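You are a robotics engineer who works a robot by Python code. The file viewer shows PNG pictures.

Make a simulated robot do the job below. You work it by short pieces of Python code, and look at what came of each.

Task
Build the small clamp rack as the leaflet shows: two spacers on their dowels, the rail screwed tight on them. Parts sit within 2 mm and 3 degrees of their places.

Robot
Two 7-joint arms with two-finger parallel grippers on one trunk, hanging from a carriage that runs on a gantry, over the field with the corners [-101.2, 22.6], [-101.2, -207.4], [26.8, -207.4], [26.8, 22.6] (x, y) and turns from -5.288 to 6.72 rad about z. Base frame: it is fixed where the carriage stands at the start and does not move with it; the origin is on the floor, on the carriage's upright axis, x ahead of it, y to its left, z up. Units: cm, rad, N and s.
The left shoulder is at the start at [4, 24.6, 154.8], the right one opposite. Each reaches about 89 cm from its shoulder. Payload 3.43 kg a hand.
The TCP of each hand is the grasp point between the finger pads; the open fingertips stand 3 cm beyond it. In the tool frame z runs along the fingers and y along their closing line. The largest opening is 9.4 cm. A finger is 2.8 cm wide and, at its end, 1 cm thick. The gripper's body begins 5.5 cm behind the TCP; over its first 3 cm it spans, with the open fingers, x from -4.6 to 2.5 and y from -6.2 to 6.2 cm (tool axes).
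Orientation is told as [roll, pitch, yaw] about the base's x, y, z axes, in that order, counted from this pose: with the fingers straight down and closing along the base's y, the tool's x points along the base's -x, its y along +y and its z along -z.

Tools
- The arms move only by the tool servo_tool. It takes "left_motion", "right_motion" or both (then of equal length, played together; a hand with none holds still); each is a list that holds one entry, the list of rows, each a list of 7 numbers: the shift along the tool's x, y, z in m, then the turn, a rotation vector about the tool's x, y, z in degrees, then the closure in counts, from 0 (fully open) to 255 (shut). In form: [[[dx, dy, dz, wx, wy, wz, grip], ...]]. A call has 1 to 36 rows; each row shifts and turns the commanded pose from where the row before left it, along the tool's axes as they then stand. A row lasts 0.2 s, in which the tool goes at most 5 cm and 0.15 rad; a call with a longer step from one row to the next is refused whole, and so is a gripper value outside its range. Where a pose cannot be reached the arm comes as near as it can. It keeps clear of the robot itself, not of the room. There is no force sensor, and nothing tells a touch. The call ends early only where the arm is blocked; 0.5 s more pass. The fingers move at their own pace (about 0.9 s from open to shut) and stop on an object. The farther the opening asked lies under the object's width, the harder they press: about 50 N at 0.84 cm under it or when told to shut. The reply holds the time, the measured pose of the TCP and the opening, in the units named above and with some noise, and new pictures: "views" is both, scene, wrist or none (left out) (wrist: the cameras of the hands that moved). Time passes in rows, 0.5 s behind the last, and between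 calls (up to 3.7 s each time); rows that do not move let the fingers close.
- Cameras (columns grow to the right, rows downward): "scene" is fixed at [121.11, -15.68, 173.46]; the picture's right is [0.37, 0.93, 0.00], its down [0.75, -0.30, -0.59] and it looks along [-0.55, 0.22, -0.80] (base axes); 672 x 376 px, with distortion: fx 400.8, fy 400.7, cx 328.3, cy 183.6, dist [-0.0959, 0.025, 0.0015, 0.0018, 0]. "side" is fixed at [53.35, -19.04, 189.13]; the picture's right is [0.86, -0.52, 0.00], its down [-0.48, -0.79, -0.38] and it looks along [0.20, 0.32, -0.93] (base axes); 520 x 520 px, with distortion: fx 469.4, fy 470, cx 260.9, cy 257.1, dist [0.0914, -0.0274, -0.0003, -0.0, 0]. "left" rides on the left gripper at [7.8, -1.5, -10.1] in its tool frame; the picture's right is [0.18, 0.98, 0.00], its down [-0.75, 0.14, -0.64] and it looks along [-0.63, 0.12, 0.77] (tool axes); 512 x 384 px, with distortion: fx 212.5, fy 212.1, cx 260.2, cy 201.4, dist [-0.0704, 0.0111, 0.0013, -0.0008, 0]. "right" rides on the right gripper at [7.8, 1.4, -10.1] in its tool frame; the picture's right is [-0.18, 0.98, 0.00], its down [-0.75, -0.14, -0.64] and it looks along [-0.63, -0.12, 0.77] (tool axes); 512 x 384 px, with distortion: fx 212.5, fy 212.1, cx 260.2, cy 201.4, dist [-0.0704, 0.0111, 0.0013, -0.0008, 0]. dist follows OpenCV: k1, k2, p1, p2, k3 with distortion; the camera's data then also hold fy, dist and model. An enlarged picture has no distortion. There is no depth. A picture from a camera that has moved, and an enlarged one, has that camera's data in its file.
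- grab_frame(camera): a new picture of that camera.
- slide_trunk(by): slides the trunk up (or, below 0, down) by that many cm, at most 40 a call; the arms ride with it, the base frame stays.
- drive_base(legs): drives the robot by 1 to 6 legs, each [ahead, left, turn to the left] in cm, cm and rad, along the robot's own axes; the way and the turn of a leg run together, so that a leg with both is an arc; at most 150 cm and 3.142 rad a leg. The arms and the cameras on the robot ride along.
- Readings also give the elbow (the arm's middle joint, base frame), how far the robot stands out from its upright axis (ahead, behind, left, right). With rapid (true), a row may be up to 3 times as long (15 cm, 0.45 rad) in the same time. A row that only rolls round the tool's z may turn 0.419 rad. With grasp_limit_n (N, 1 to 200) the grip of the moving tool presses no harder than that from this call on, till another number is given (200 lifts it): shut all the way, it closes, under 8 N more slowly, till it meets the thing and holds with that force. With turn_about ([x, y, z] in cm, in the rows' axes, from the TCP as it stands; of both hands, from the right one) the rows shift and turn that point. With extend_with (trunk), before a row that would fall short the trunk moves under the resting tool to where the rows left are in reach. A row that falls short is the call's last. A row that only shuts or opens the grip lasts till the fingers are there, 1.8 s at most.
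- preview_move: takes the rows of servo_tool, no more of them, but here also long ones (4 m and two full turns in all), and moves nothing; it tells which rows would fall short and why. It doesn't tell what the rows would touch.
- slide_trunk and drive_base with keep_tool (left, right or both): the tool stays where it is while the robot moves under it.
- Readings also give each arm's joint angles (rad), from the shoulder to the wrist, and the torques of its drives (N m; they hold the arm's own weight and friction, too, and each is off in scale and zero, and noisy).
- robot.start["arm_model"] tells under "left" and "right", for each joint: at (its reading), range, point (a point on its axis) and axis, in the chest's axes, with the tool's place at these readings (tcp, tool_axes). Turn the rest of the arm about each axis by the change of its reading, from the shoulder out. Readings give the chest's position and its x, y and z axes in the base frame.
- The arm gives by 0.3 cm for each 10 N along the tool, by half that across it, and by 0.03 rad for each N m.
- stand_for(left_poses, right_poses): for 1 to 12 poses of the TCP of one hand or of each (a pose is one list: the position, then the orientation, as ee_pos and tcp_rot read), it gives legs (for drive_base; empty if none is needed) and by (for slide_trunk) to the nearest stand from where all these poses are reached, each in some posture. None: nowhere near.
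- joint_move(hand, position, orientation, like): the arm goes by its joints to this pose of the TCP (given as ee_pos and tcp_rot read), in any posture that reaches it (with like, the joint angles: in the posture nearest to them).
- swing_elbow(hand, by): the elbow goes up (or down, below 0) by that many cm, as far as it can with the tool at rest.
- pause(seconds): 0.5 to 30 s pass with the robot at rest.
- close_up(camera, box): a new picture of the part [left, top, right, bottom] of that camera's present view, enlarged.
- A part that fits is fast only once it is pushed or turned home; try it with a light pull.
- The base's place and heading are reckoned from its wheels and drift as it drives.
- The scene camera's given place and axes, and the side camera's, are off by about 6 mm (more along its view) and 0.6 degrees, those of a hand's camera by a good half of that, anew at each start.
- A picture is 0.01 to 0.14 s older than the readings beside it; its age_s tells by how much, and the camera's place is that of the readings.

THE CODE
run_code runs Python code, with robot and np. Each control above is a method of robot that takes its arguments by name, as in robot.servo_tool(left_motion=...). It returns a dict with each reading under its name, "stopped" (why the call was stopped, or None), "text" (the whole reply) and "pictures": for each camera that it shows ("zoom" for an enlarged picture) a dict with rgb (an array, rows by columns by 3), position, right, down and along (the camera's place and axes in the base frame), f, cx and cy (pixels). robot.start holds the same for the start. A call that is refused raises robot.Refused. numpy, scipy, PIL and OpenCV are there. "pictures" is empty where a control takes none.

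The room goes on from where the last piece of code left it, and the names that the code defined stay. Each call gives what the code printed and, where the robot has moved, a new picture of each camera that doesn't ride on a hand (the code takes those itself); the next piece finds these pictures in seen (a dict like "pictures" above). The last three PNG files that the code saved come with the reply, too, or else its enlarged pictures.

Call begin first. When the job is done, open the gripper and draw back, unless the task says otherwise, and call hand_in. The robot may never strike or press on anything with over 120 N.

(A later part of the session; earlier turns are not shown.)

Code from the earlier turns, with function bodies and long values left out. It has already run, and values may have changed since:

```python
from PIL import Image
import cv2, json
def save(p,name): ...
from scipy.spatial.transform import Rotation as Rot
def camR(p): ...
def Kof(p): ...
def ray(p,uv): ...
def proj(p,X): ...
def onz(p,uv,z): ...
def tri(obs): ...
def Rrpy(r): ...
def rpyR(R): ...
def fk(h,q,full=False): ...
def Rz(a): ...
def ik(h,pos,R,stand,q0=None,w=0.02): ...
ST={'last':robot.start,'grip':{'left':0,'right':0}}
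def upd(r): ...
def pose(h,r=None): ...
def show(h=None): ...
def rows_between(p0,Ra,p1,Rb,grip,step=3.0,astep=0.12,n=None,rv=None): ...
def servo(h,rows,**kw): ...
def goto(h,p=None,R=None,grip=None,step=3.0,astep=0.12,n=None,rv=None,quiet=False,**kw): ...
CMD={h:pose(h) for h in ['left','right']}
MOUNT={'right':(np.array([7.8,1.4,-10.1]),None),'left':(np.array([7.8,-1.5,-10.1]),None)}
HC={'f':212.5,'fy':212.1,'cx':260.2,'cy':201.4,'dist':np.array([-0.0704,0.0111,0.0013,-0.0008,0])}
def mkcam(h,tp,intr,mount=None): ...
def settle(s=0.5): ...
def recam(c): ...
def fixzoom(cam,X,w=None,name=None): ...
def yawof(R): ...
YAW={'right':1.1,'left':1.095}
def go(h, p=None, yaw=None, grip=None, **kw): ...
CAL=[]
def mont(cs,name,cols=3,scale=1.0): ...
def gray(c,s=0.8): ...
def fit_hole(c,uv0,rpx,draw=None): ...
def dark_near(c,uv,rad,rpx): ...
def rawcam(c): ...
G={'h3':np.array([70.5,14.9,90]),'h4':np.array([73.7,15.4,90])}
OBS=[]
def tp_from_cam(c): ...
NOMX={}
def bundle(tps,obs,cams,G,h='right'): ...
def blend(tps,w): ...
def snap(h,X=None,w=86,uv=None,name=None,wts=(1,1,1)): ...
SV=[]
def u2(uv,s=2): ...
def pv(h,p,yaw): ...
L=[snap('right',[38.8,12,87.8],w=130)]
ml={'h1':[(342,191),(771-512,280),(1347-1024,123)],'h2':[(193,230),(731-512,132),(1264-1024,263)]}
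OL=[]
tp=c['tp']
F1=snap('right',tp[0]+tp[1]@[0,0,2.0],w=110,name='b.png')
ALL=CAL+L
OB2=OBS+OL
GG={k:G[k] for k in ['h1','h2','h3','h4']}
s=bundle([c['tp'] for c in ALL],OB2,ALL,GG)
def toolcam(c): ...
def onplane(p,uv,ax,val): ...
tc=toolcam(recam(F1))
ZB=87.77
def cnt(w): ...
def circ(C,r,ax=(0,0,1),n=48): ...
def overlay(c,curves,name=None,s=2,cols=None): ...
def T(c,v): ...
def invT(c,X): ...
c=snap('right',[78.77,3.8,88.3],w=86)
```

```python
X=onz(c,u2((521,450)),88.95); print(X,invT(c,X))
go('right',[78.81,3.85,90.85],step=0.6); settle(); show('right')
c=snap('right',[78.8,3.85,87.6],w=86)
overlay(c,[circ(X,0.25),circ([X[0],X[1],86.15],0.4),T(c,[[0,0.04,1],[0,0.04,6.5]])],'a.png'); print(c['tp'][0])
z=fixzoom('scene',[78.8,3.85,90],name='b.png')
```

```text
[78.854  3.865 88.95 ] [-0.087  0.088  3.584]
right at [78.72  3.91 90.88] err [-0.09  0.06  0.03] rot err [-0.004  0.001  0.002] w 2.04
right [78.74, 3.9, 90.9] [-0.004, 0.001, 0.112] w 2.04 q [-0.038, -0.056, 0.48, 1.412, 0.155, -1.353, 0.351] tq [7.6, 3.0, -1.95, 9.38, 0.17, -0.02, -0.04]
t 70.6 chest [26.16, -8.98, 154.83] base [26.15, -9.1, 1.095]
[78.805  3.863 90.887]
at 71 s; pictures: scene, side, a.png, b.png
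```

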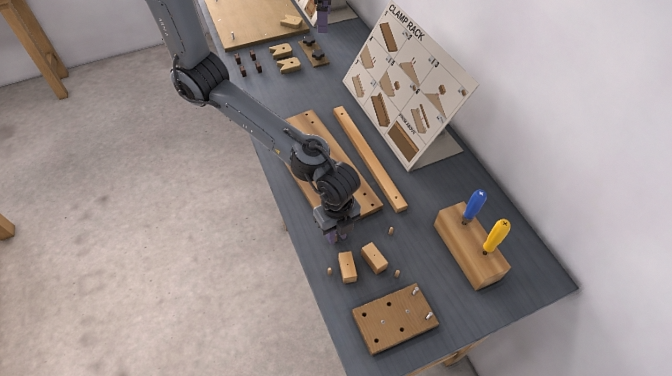

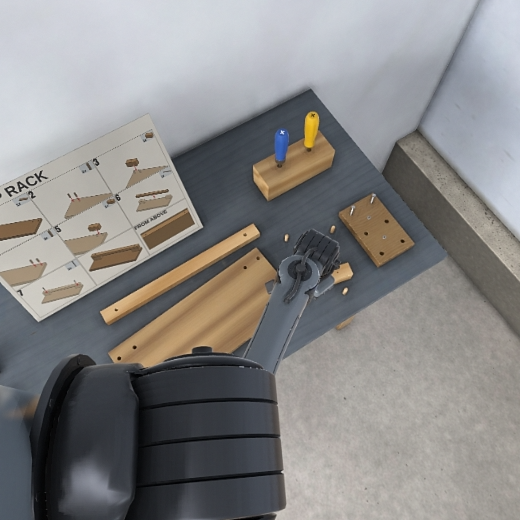

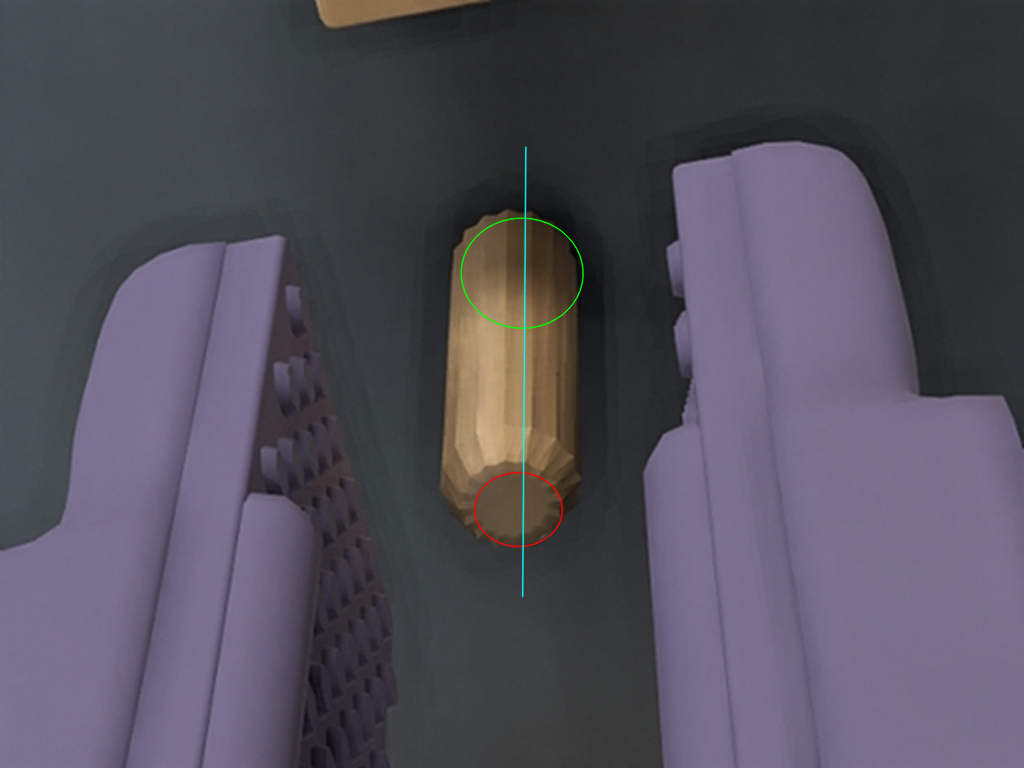

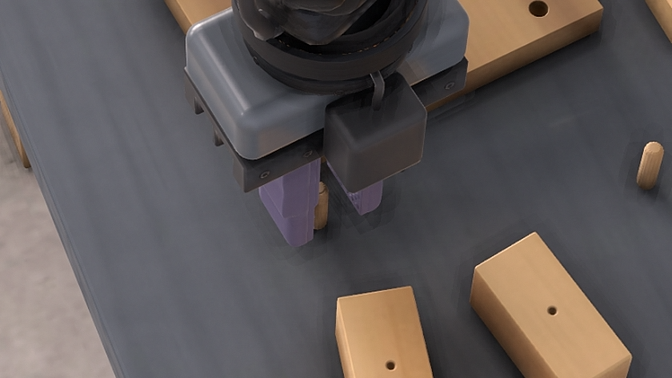

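```python
def grip(h,g,n=1,**kw):
    r=servo(h,[[0,0,0,0,0,0,float(g)]]*n,**kw); print(h,'w',r[h+'_grip_width']); return r
D0=c
grip('right',255,2,grasp_limit_n=6); settle(1.0); show('right')
c1=snap('right',uv=proj(mkcam('right',c['tp'],HC),[78.8,3.85,87.6])[0])
grip('right',255,2,grasp_limit_n=45); settle()
go('right',[78.81,3.85,94],step=1.0); settle(); show('right')
UVD=proj(mkcam('right',(np.zeros(3),np.eye(3)),HC),[0,0,3.8])[0]
c2=snap('right',uv=UVD)
overlay(c1,[circ(X,0.25),circ([X[0],X[1],86.15],0.4),T(c1,[[0,0.04,1],[0,0.04,6.5]])],'a.png')
overlay(c2,[circ(T(c2,[0,0.04,1.93]),0.25),circ(T(c2,[0,0.04,4.73]),0.4),T(c2,[[0,0.04,1],[0,0.04,6.5]])],'b.png')
```

```text
right w 0.6
right [78.73, 3.9, 90.89] [-0.004, 0.001, 0.112] w 0.67 q [-0.038, -0.056, 0.48, 1.412, 0.155, -1.353, 0.351] tq [8.01, 3.21, -2.03, 9.04, 0.15, 0.0, -0.04]
t 74.4 chest [26.16, -8.98, 154.83] base [26.15, -9.1, 1.095]
right w 0.59
right at [78.79  3.77 94.08] err [-0.02 -0.08  0.08] rot err [-0.004  0.001  0.002] w 0.59
right [78.77, 3.76, 94.07] [-0.004, 0.001, 0.112] w 0.59 q [-0.068, -0.056, 0.459, 1.529, 0.169, -1.443, 0.353] tq [7.74, 2.88, -1.65, 9.35, 0.14, 0.03, -0.07]
t 77.3 chest [26.16, -8.98, 154.83] base [26.15, -9.1, 1.095]
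at 77 s; pictures: scene, side, a.png, b.png
```

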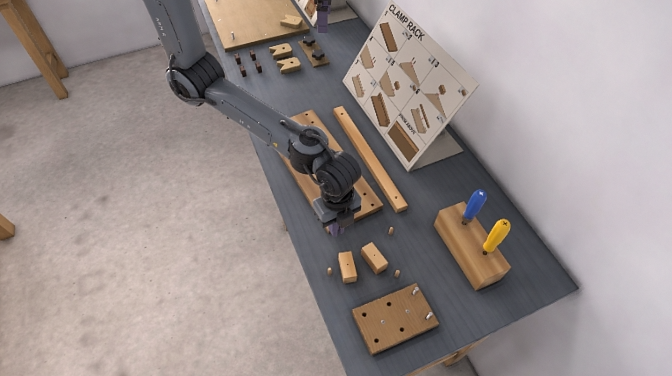

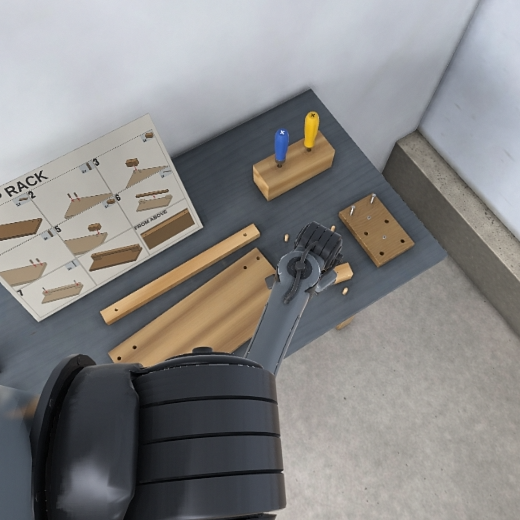

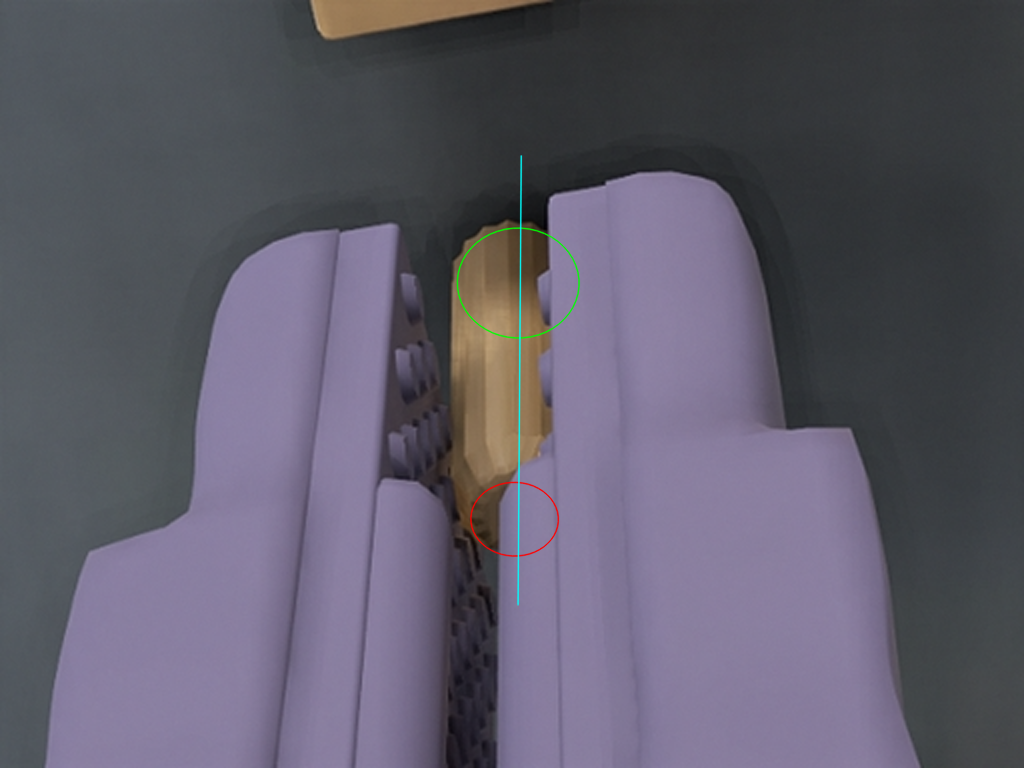

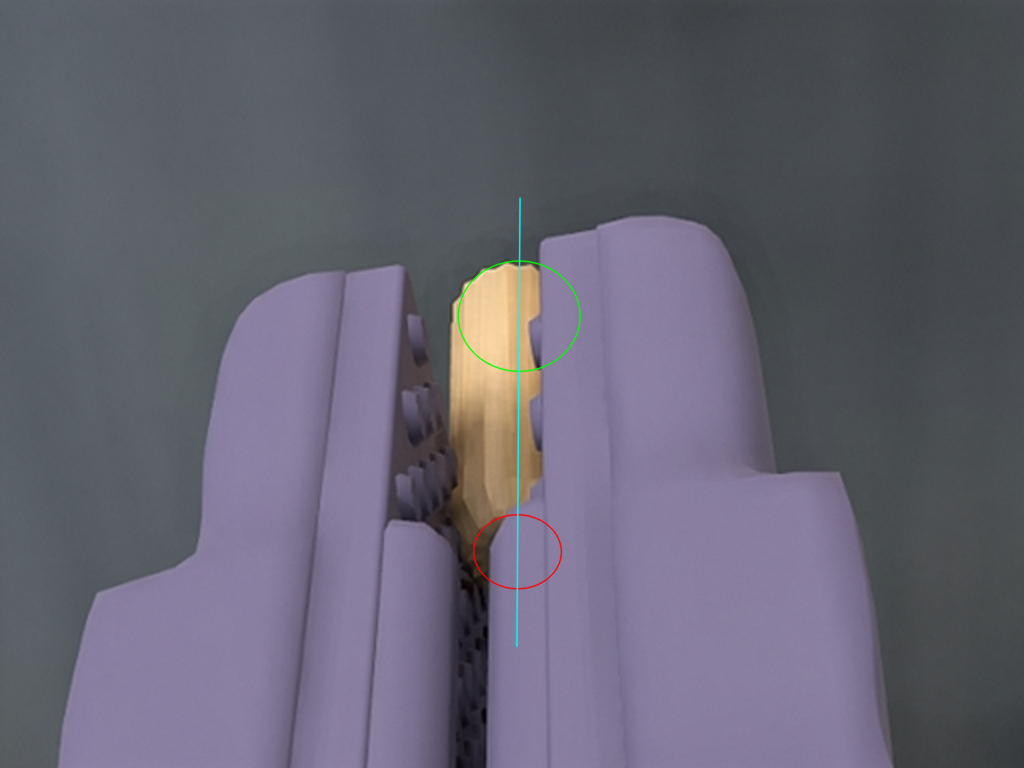

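```python
TIP=np.array([-0.02,-0.01,4.93])
def aim(h,loc,X,yaw=None,**kw):
    yaw=YAW[h] if yaw is None else yaw
    return go(h,np.array(X)-Rrpy([0,0,yaw])@loc,yaw,**kw)
go('right',[72,6,96],quiet=True)
aim('right',TIP,[*G['h1'][:2],ZB+3.0]); 
aim('right',TIP,[*G['h1'][:2],ZB+1.6],step=0.7); settle(); show('right')
c=snap('right',uv=UVD+[0,-12])
overlay(c,[circ([*G['h1'][:2],ZB],0.425),circ(T(c,TIP-[0,0,0.2]),0.4),circ([*T(c,TIP)[:2],ZB],0.4)],'a.png'); print(T(c,TIP))
z=fixzoom('scene',[36.6,12.2,91],name='b.png')
```

```text
right at [36.53 12.25 95.6 ] err [-0.041  0.021 -0.1  ] rot err [-0.004 -0.001  0.002] w 0.59
right at [36.51 12.33 94.34] err [-0.061  0.101  0.04 ] rot err [-0.004 -0.001  0.002] w 0.59
right [36.48, 12.18, 94.42] [-0.004, 0.001, 0.112] w 0.59 q [-0.168, 0.052, -0.935, 1.592, 0.71, -1.415, 1.21] tq [3.65, -6.62, -2.77, 9.18, 0.21, 0.03, -0.06]
t 82.8 chest [26.16, -8.98, 154.85] base [26.15, -9.1, 1.095]
[36.544 12.187 89.369]
at 83 s; pictures: scene, side, a.png, b.png
```

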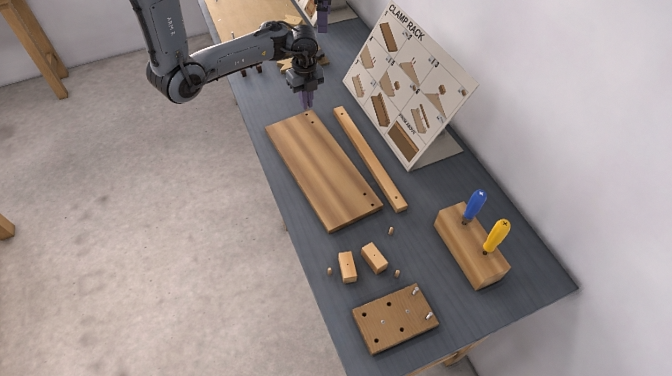

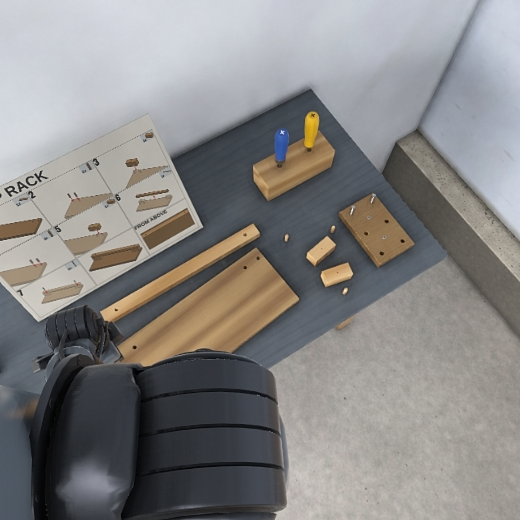

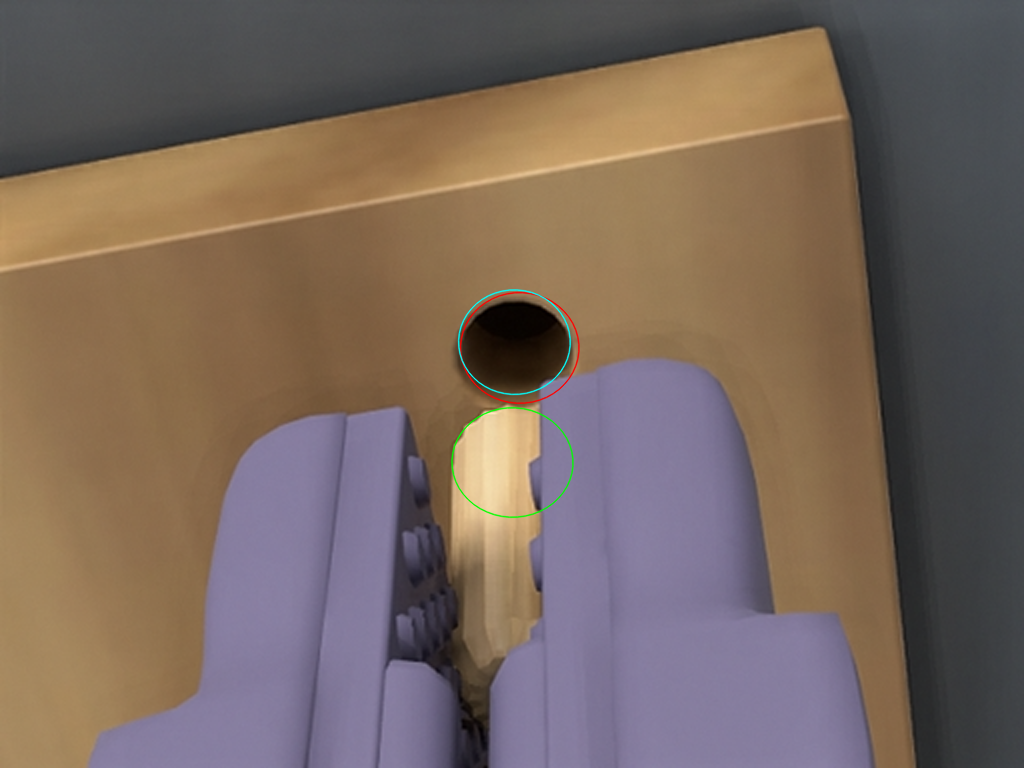

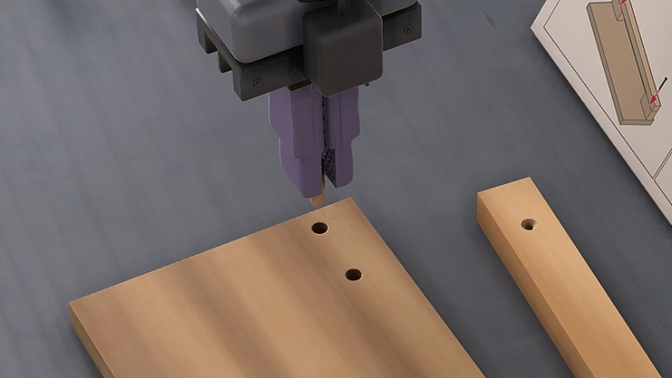

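```python
def jac(h,r=None):
    r=r or ST['last']; q=np.array(r[h+'_joint angles']); Rc=np.array(r['chest axes']).T; p0,Rq=fk(h,q); J=np.zeros((6,7))
    for i in range(7):
        dq=q.copy(); dq[i]+=1e-5; p1,R1=fk(h,dq); J[:3,i]=Rc@(p1-p0)/1e-5/100; J[3:,i]=Rc@Rot.from_matrix(R1@Rq.T).as_rotvec()/1e-5
    return J
TQ0={}
def tq(h,n=3):
    return np.mean([settle(0.5)[h+'_joint torques'] for i in range(n)],0)
def tare(h): TQ0[h]=tq(h)
def force(h,n=2):
    d=(tq(h,n) if n else np.array(ST['last'][h+'_joint torques']))-TQ0[h]; W=1/np.array([.35,.35,.25,.2,.06,.06,.04]); J=jac(h)
    A=np.vstack([J.T*W[:,None],np.diag([0,0,0,2.,2.,0.3])]); F=np.linalg.lstsq(A,np.r_[-d*W,np.zeros(6)],rcond=None)[0]
    return F   # external force on the tool
def nudge(h,d,**kw): return go(h,CMD[h][0]+np.array(d,float),**kw)
ctr,ax,sd_,n=fit_hole(c,u2((513,352)),28); Xh=onz(c,ctr,ZB); d=Xh-T(c,TIP); print(ctr*2,Xh,d)
nudge('right',[d[0],d[1],-1.15],step=0.4); tare('right'); show('right')
c=snap('right',uv=UVD+[0,-12])
overlay(c,[circ(T(c,TIP-[0,0,0.2]),0.4),circ([*T(c,TIP)[:2],ZB],0.425)],'a.png'); print(T(c,TIP))
z=fixzoom('scene',[36.6,12.2,91],name='b.png')
```

```text
[509.992 355.807] [36.649 12.154 87.77 ] [ 0.105 -0.032 -1.599]
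right at [36.54 12.31 93.18] err [-0.135  0.113  0.03 ] rot err [-0.004  0.001  0.002] w 0.59
right [36.53, 12.28, 93.18] [-0.004, 0.001, 0.112] w 0.59 q [-0.185, 0.03, -0.899, 1.555, 0.684, -1.375, 1.201] tq [2.94, -7.09, -2.67, 9.09, 0.14, 0.0, -0.03]
t 85.3 chest [26.16, -8.98, 154.85] base [26.15, -9.1, 1.095]
[36.585 12.207 88.191]
at 85 s; pictures: scene, side, a.png, b.png
```

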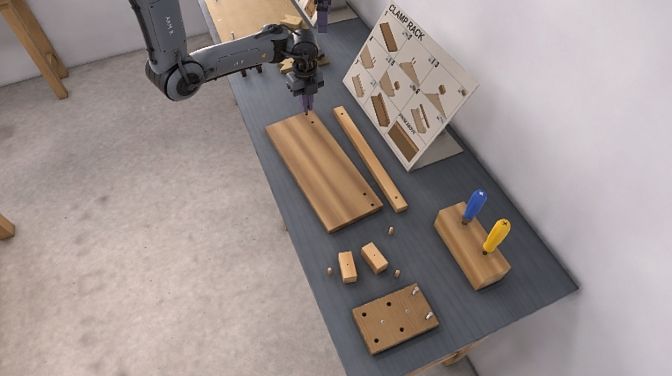

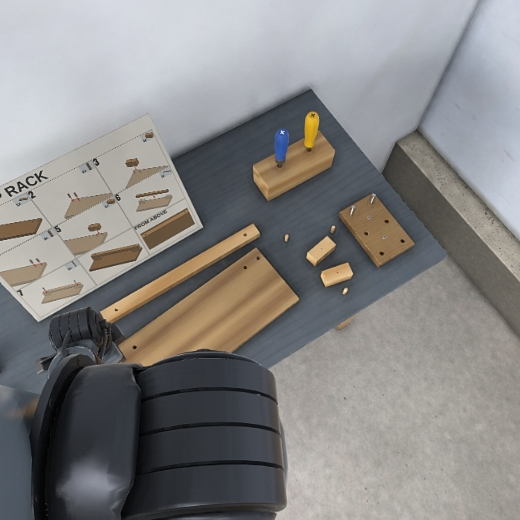

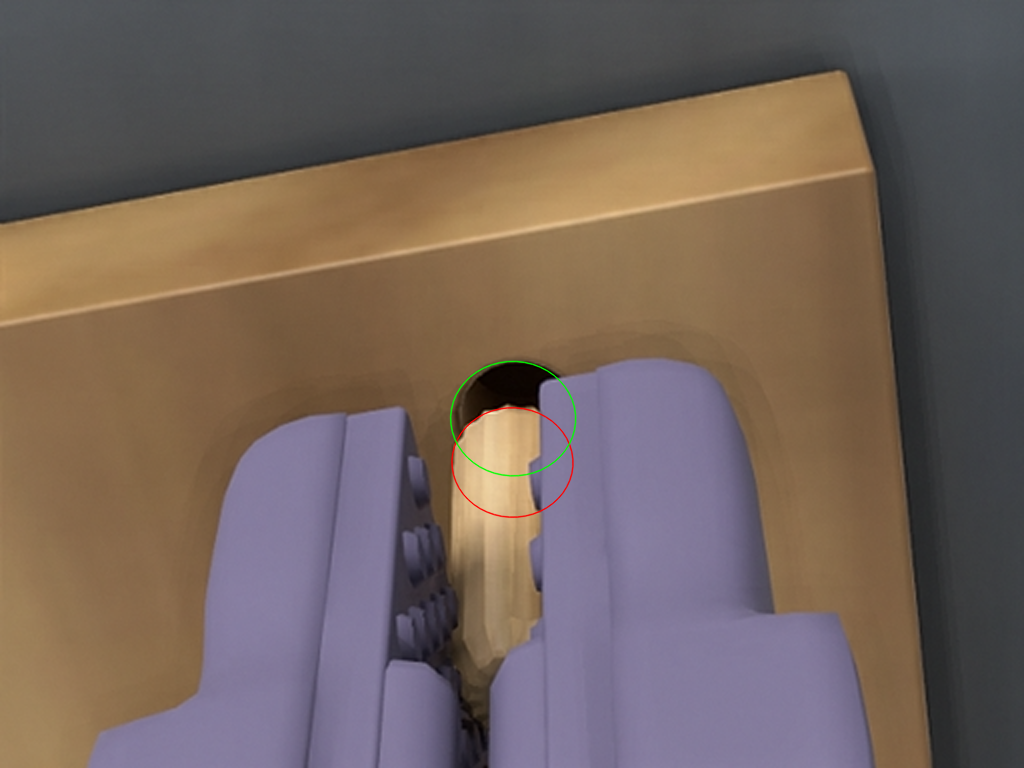

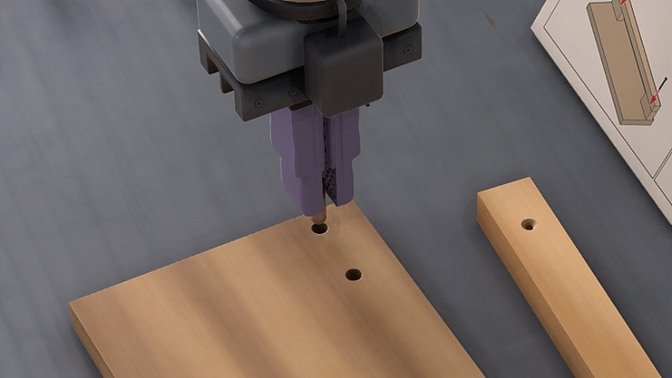

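```python
def press(h,steps,fmax,dz=-0.3,n=2):
    for i in range(steps):
        nudge(h,[0,0,dz],n=2,quiet=True); F=force(h,n); p=pose(h)[0]
        print('cmd z %.2f'%CMD[h][0][2],'meas',p,'lag %.2f'%(p[2]-CMD[h][0][2]),'F',F.round(2),'w',ST['last'][h+'_grip_width'])
        if abs(F[2])>fmax or p[2]-CMD[h][0][2]>fmax*0.03+0.15: break
    return F
press('right',4,10)
c=snap('right',uv=UVD+[0,-12])
overlay(c,[circ(T(c,TIP-[0,0,0.2]),0.4),circ([*T(c,TIP)[:2],ZB],0.425)],'a.png'); print(T(c,TIP))
z=fixzoom('scene',[36.6,12.2,91],name='b.png')
```

```text
cmd z 92.85 meas [36.63 12.3  92.92] lag 0.07 F [-0.16  0.42 -0.77 -0.06 -0.   -0.01] w 0.59
cmd z 92.55 meas [36.66 12.22 92.47] lag -0.08 F [ 0.06 -0.17  0.54  0.02  0.07  0.02] w 0.59
cmd z 92.25 meas [36.62 12.22 92.32] lag 0.07 F [ 1.11 -0.95  3.65  0.01  0.16 -0.01] w 0.59
cmd z 91.95 meas [36.77 12.3  92.21] lag 0.26 F [ 2.18 -1.64  6.69  0.03  0.31  0.02] w 0.59
[36.731 12.185 87.175]
at 92 s; pictures: scene, side, a.png, b.png
```

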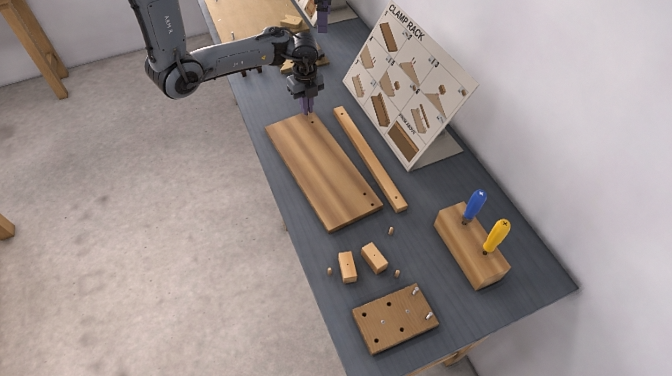

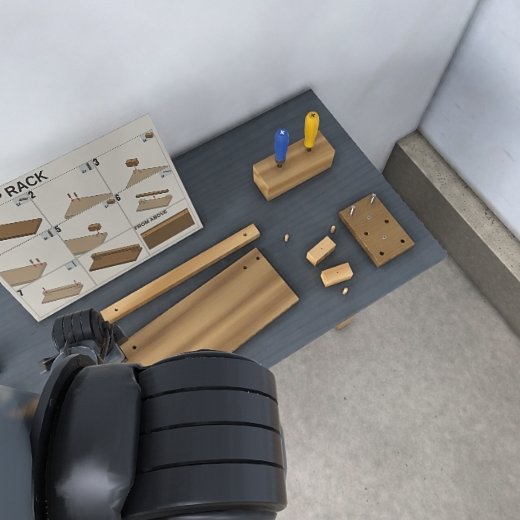

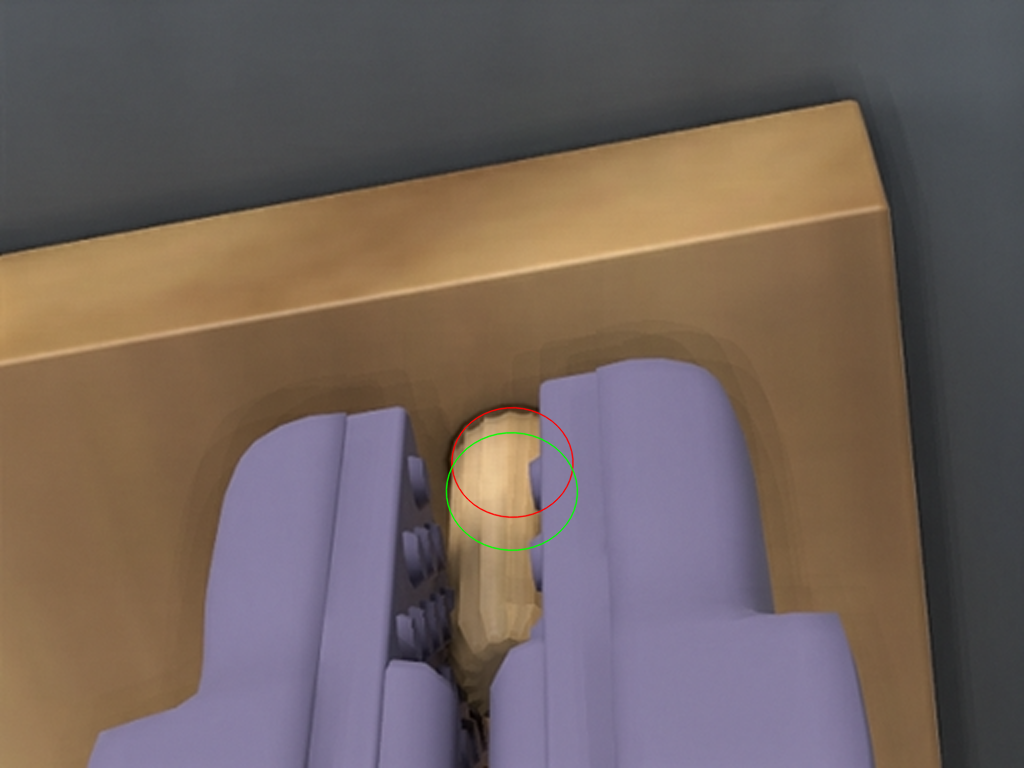

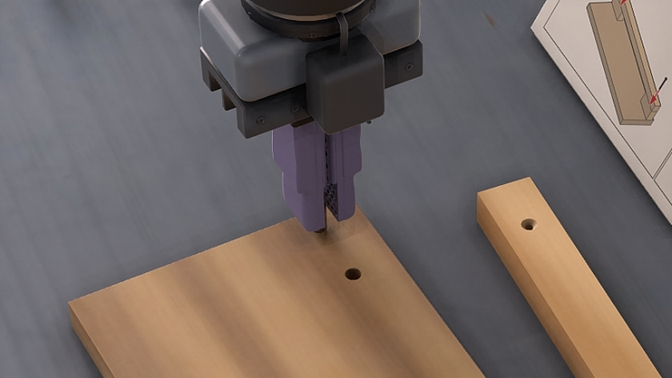

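```python
nudge('right',[-0.12,0,0],n=2); print(force('right'))
press('right',3,20,dz=-0.25)
c=snap('right',uv=UVD+[0,-12])
overlay(c,[circ(T(c,TIP-[0,0,0.2]),0.4),circ([*T(c,TIP)[:2],ZB],0.425)],'a.png'); print(T(c,TIP))
z=fixzoom('scene',[36.6,12.2,91],name='b.png')
```

```text
right at [36.82 12.31 92.23] err [0.265 0.113 0.28 ] rot err [-0.004 -0.001  0.002] w 0.59
[ 5.225 -1.694  8.004 -0.056  0.308  0.042]
cmd z 91.70 meas [36.66 12.2  92.  ] lag 0.30 F [ 2.75 -2.29 12.14 -0.2  -0.07  0.02] w 0.59
cmd z 91.45 meas [36.51 12.2  91.96] lag 0.51 F [ 2.22 -3.54 16.33 -0.16  0.03  0.06] w 0.59
cmd z 91.20 meas [36.62 12.23 91.71] lag 0.51 F [ 1.7  -3.65 17.05 -0.15  0.08  0.02] w 0.59
[36.566 12.198 86.639]
at 98 s; pictures: scene, side, a.png, b.png
```

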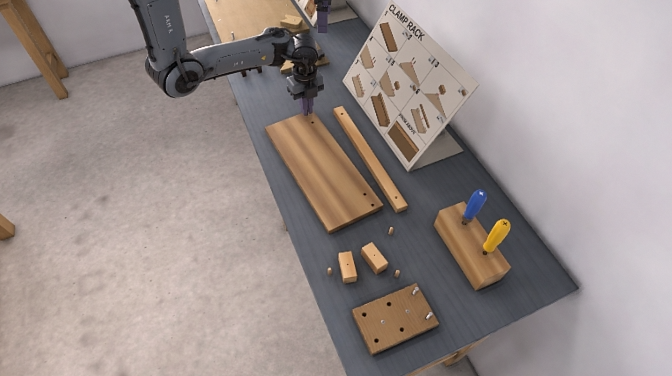

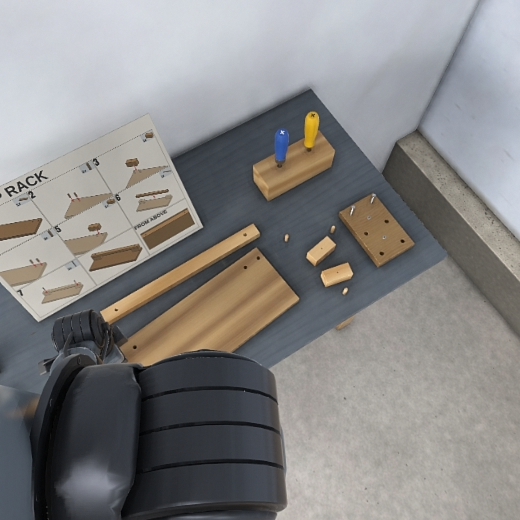

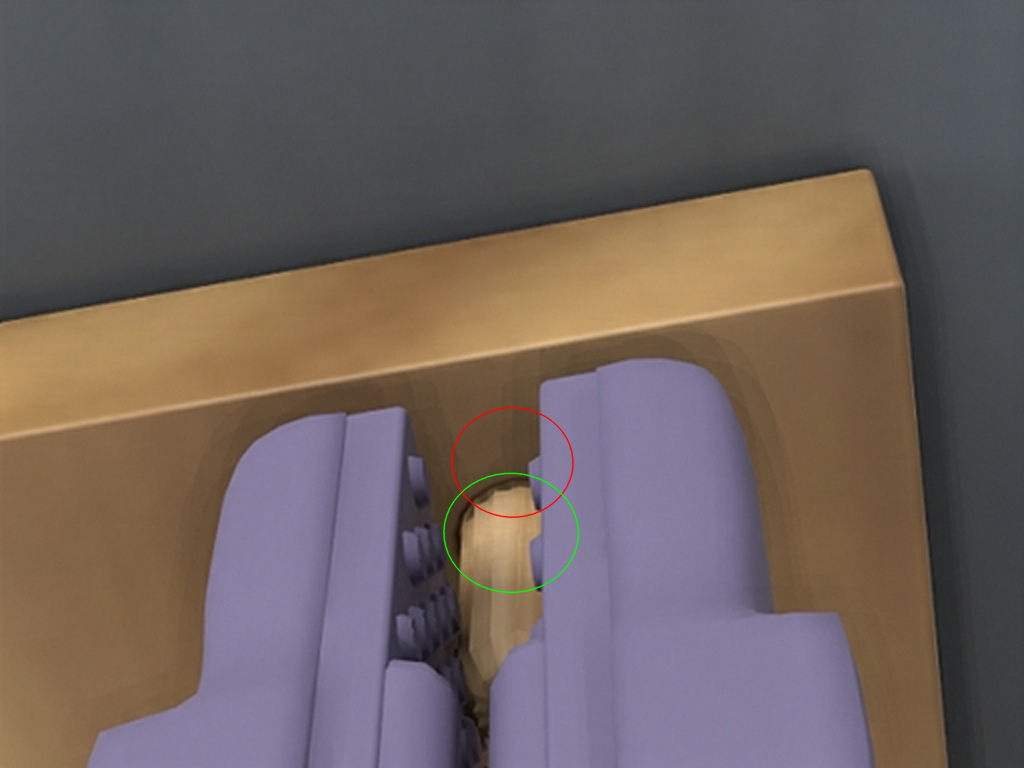

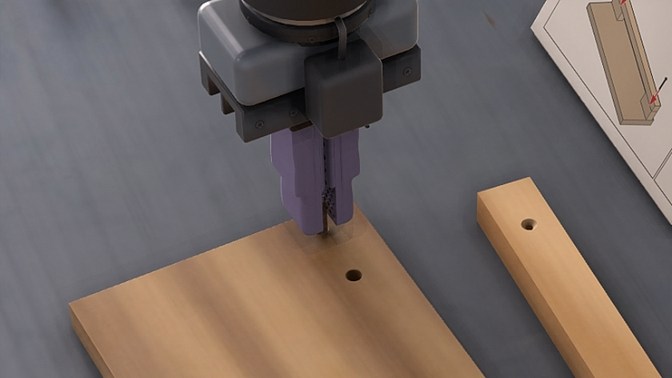

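```python
press('right',4,33,dz=-0.25)
c=snap('right',uv=UVD+[0,-12])
overlay(c,[circ(T(c,TIP-[0,0,0.2]),0.4),circ([*T(c,TIP)[:2],ZB],0.425)],'a.png'); print(T(c,TIP),c['tpr'][0],tp_from_cam(c)[0])
z=fixzoom('scene',[36.6,12.2,91],name='b.png')
```

```text
!! clock: 98.9
left_ee_pos: [19.01, 25.09, 108.97]
left_tcp_rot: [0.0, 0.002, 1.095]
left_grip_width: 9.42
left_joint angles: [-0.478, -0.063, 0.003, 2.264, -0.248, -1.791, 0.209]
left_joint torques: [1.17, -0.39, -0.29, 7.52, -0.03, -0.05, -0.06]
left_elbow: [2.0, -6.29, 123.3]
right_ee_pos: [36.62, 12.23, 91.66]
right_tcp_rot: [-0.004, 0.002, 0.112]
right_grip_width: 0.59
right_joint angles: [-0.199, 0.0, -0.86, 1.501, 0.653, -1.328, 1.196]
right_joint torques: [0.56, -4.47, -1.96, 3.38, -0.2, 0.95, -0.08]
right_elbow: [45.46, -19.76, 121.21]
right joints allow a turn about the tool's z of: [0.698, -6.283]
trunk travel left (down, up): [-78.1, 0.0]
robot x, y, heading: [26.15, -9.1, 1.095]
stands out: [31.6, 14.9, 30.7, 31.7]
chest position: [26.19, -8.99, 154.86]
chest axes: [[0.4582, 0.8889, 0.0], [-0.8889, 0.4582, -0.0005], [-0.0005, 0.0002, 1.0]]
cmd z 90.95 meas [36.62 12.23 91.65] lag 0.70 F [ 2.49 -4.57 22.58 -0.22  0.01  0.03] w 0.59
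!! clock: 100.5
left_ee_pos: [19.01, 25.08, 108.97]
left_tcp_rot: [0.0, 0.002, 1.095]
left_grip_width: 9.42
left_joint angles: [-0.478, -0.063, 0.003, 2.264, -0.248, -1.791, 0.209]
left_joint torques: [1.22, -0.55, -0.3, 7.63, 0.01, -0.07, -0.06]
left_elbow: [2.0, -6.29, 123.3]
right_ee_pos: [36.47, 12.38, 91.57]
right_tcp_rot: [-0.004, 0.002, 0.112]
right_grip_width: 0.59
right_joint angles: [-0.199, -0.003, -0.857, 1.497, 0.651, -1.325, 1.196]
right_joint torques: [0.15, -4.38, -1.68, 2.54, -0.33, 1.26, -0.07]
right_elbow: [45.46, -19.76, 121.21]
right joints allow a turn about the tool's z of: [0.524, -6.283]
trunk travel left (down, up): [-78.1, 0.0]
robot x, y, heading: [26.15, -9.1, 1.095]
stands out: [31.6, 14.9, 30.7, 31.7]
chest position: [26.19, -8.99, 154.86]
chest axes: [[0.4582, 0.8889, 0.0], [-0.8889, 0.4582, -0.0006], [-0.0005, 0.0003, 1.0]]
cmd z 90.70 meas [36.47 12.38 91.52] lag 0.82 F [ 2.23 -5.05 24.26 -0.27  0.12  0.01] w 0.59
!! clock: 102.1
left_ee_pos: [19.01, 25.08, 108.97]
left_tcp_rot: [0.0, 0.002, 1.095]
left_grip_width: 9.42
left_joint angles: [-0.478, -0.063, 0.003, 2.264, -0.248, -1.791, 0.209]
left_joint torques: [1.27, -0.59, -0.3, 7.86, 0.0, -0.08, -0.08]
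left_elbow: [2.0, -6.29, 123.3]
right_ee_pos: [36.51, 12.26, 91.22]
right_tcp_rot: [-0.006, 0.002, 0.109]
right_grip_width: 0.59
right_joint angles: [-0.202, -0.009, -0.848, 1.487, 0.644, -1.312, 1.194]
right_joint torques: [0.54, -4.18, -1.83, 2.62, -0.29, 1.22, -0.07]
right_elbow: [45.44, -19.67, 121.29]
right joints allow a turn about the tool's z of: [0.524, -6.283]
trunk travel left (down, up): [-78.1, 0.0]
robot x, y, heading: [26.15, -9.1, 1.095]
stands out: [31.6, 14.9, 30.7, 31.7]
chest position: [26.19, -9.0, 154.85]
chest axes: [[0.4582, 0.8889, 0.0], [-0.8889, 0.4582, -0.0006], [-0.0005, 0.0003, 1.0]]
cmd z 90.45 meas [36.51 12.26 91.22] lag 0.77 F [ 2.24 -6.03 24.93 -0.12 -0.   -0.02] w 0.59
!! clock: 103.7
left_ee_pos: [19.0, 25.09, 108.98]
left_tcp_rot: [0.0, 0.002, 1.095]
left_grip_width: 9.42
left_joint angles: [-0.478, -0.063, 0.003, 2.264, -0.248, -1.791, 0.209]
left_joint torques: [1.14, -0.64, -0.3, 7.73, 0.01, -0.09, -0.04]
left_elbow: [2.14, -6.47, 123.38]
right_ee_pos: [36.43, 12.22, 91.1]
right_tcp_rot: [-0.004, 0.004, 0.113]
right_grip_width: 0.59
right_joint angles: [-0.206, -0.012, -0.841, 1.484, 0.639, -1.307, 1.192]
right_joint torques: [0.74, -3.74, -1.59, 2.54, -0.22, 1.2, -0.08]
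right_elbow: [45.41, -19.91, 121.26]
right joints allow a turn about the tool's z of: [0.524, -6.283]
trunk travel left (down, up): [-78.1, 0.0]
robot x, y, heading: [26.15, -9.1, 1.095]
stands out: [31.6, 14.9, 30.7, 31.6]
chest position: [26.18, -8.99, 154.86]
chest axes: [[0.4581, 0.8889, 0.0], [-0.8889, 0.4581, -0.0005], [-0.0004, 0.0002, 1.0]]
cmd z 90.20 meas [36.43 12.22 91.09] lag 0.89 F [ 2.22 -5.27 24.41 -0.09  0.56  0.02] w 0.59
[36.474 12.177 85.886] [36.43 12.22 91.09] [36.411 12.178 91.159]
at 105 s; pictures: scene, side, a.png, b.png
```

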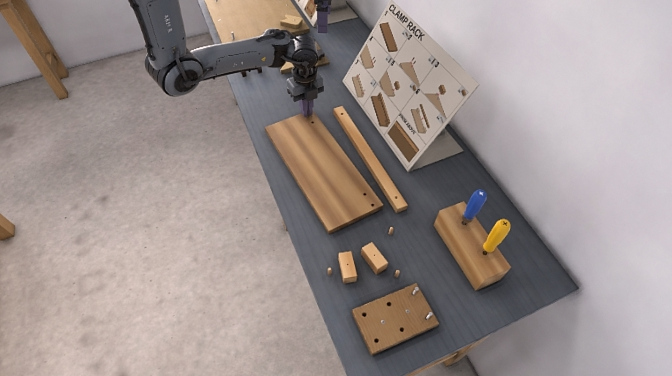

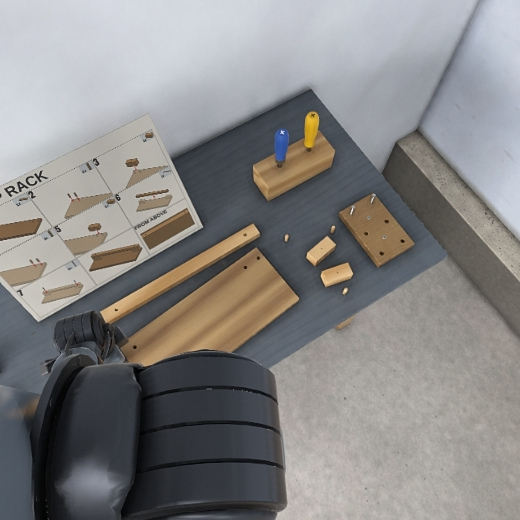

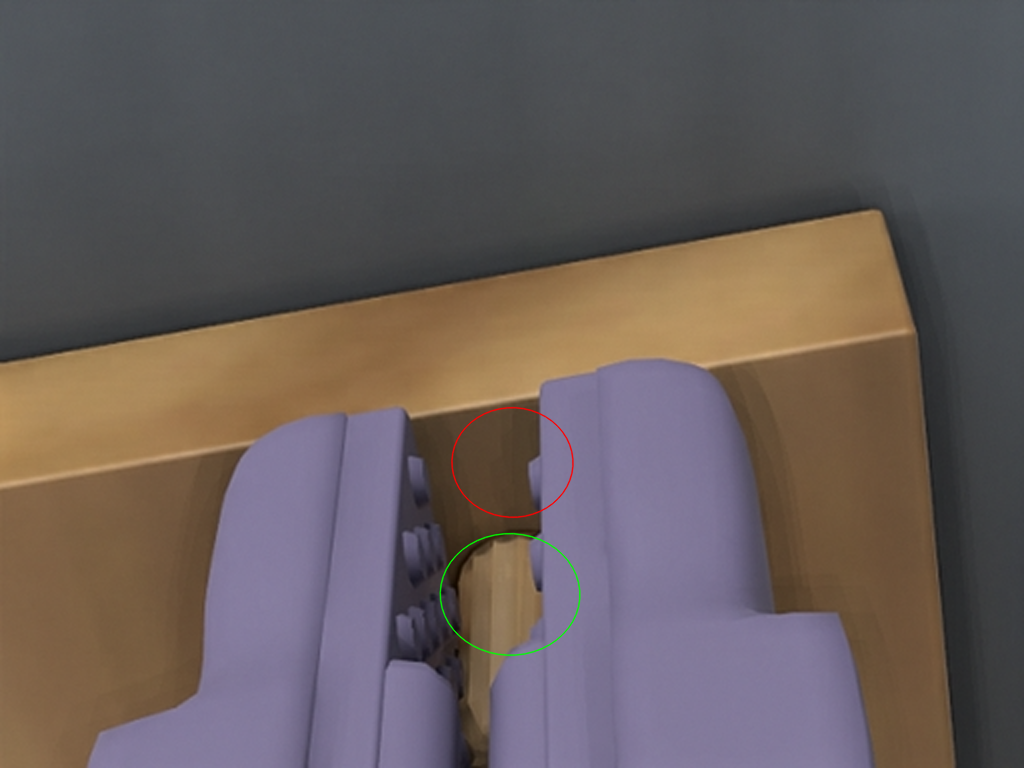

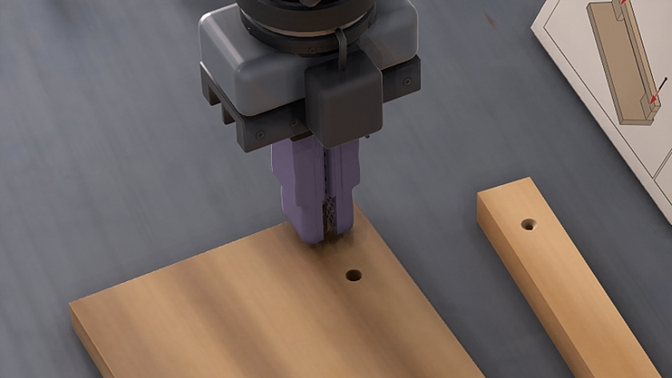

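```python
def goto(h,p=None,R=None,grip=None,step=3.0,astep=0.12,n=None,rv=None,quiet=False,**kw):
    p0,Ra=CMD[h]
    p=p0.copy() if p is None else np.array(p,float); R=Ra if R is None else R
    g=ST['grip'][h] if grip is None else grip
    rows=rows_between(p0,Ra,p,R,g,step,astep,n,rv)
    r=servo(h,rows,**kw); CMD[h]=(p,R)
    pm,Rm=pose(h)
    e=pm-p; er=Rot.from_matrix(Rm@R.T).as_rotvec()
    bad=[l for l in r['text'].split('\n') if 'out of reach' in l or 'short' in l or 'blocked' in l]
    if r.get('stopped') or bad:
        print('!!',r['text']); CMD[h]=(pm,Rm); YAW[h]=YAW[h]+((rpyR(Rm)[2]-YAW[h]+np.pi)%(2*np.pi)-np.pi); raise RuntimeError('move fell short')
    if not quiet: print(h,'at',pm,'err',e,'rot err',er,'w',r[h+'_grip_width'])
    return r
go('right',[36.52,12.2,91.05],n=3); grip('right',cnt(2.2),2)
go('right',[36.6,12.2,94],step=0.8); settle()
ca=snap('right',[36.6,12.2,88.5])
go('right',[36.6,12.2,94],yaw=3.1,astep=0.14); settle()
cb=snap('right',[36.6,12.2,88.5])
for c,n in [(ca,'a.png'),(cb,'b.png')]: overlay(c,[circ([*G['h1'][:2],ZB],0.425),circ([*G['h1'][:2],ZB+1.8],0.25)],n)
```

```text
right at [36.44 12.22 91.08] err [-0.08  0.02  0.03] rot err [-0.004  0.002  0.003] w 0.59
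right w 2.22
right at [36.46 12.19 94.06] err [-0.14 -0.01  0.06] rot err [-0.004  0.004  0.003] w 2.22
right at [36.67 12.21 94.02] err [0.07 0.01 0.02] rot err [0.002 0.002 0.006] w 2.22
at 113 s; pictures: scene, side, a.png, b.png
```

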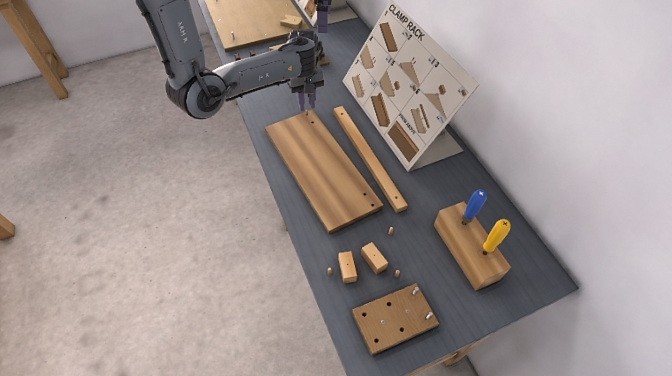

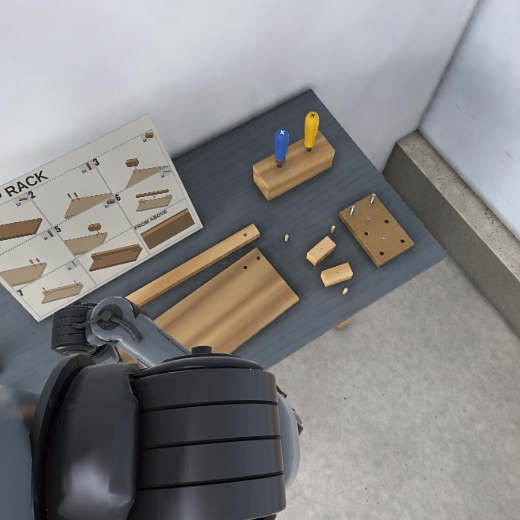

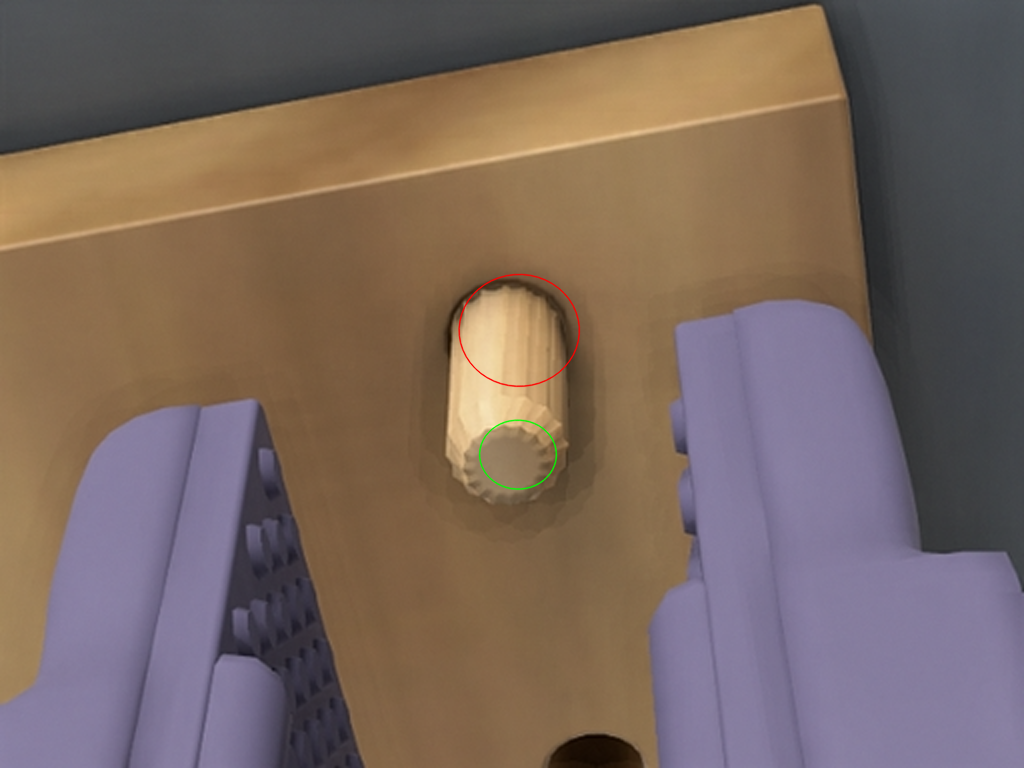

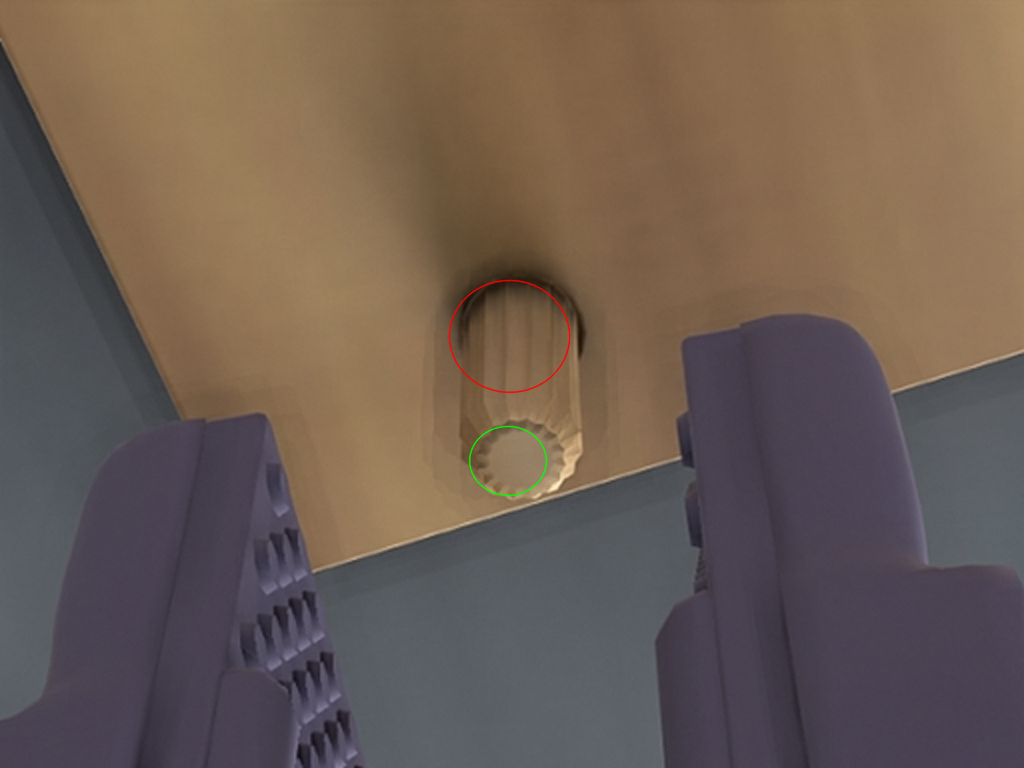

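```python
print(tri([(ca,u2((508,463))),(cb,u2((520,458)))]),tri([(ca,u2((508,337))),(cb,u2((521,331)))]))
ims=[]
for i,k in [(3,'h4'),(0,'h3'),(9,'h4'),(6,'h3')]:
    c=recam(CAL[i]); uv=[o[2] for o in OBS if o[0]==i and o[1]==k][0]; X=onz(c,uv,ZB)
    cc=dict(c); cc['rgb']=(255*(c['rgb']/255.)**0.55).astype(np.uint8)
    im=overlay(cc,[circ(X,0.425),circ(X-[0,0,1.2],0.425),circ(X-[0,0,1.5],0.425)],s=5)
    u,v=((uv+0.5)*5).astype(int); ims.append(np.pad(im,((200,200),(200,200),(0,0)))[v:v+400,u:u+400])
mont(ims,'a.png',4)
```

```text
(array([36.62 , 12.145, 89.619]), [0.013, 0.013]) (array([36.624, 12.136, 87.787]), [0.008, 0.008])
at 113 s; pictures: a.png
```

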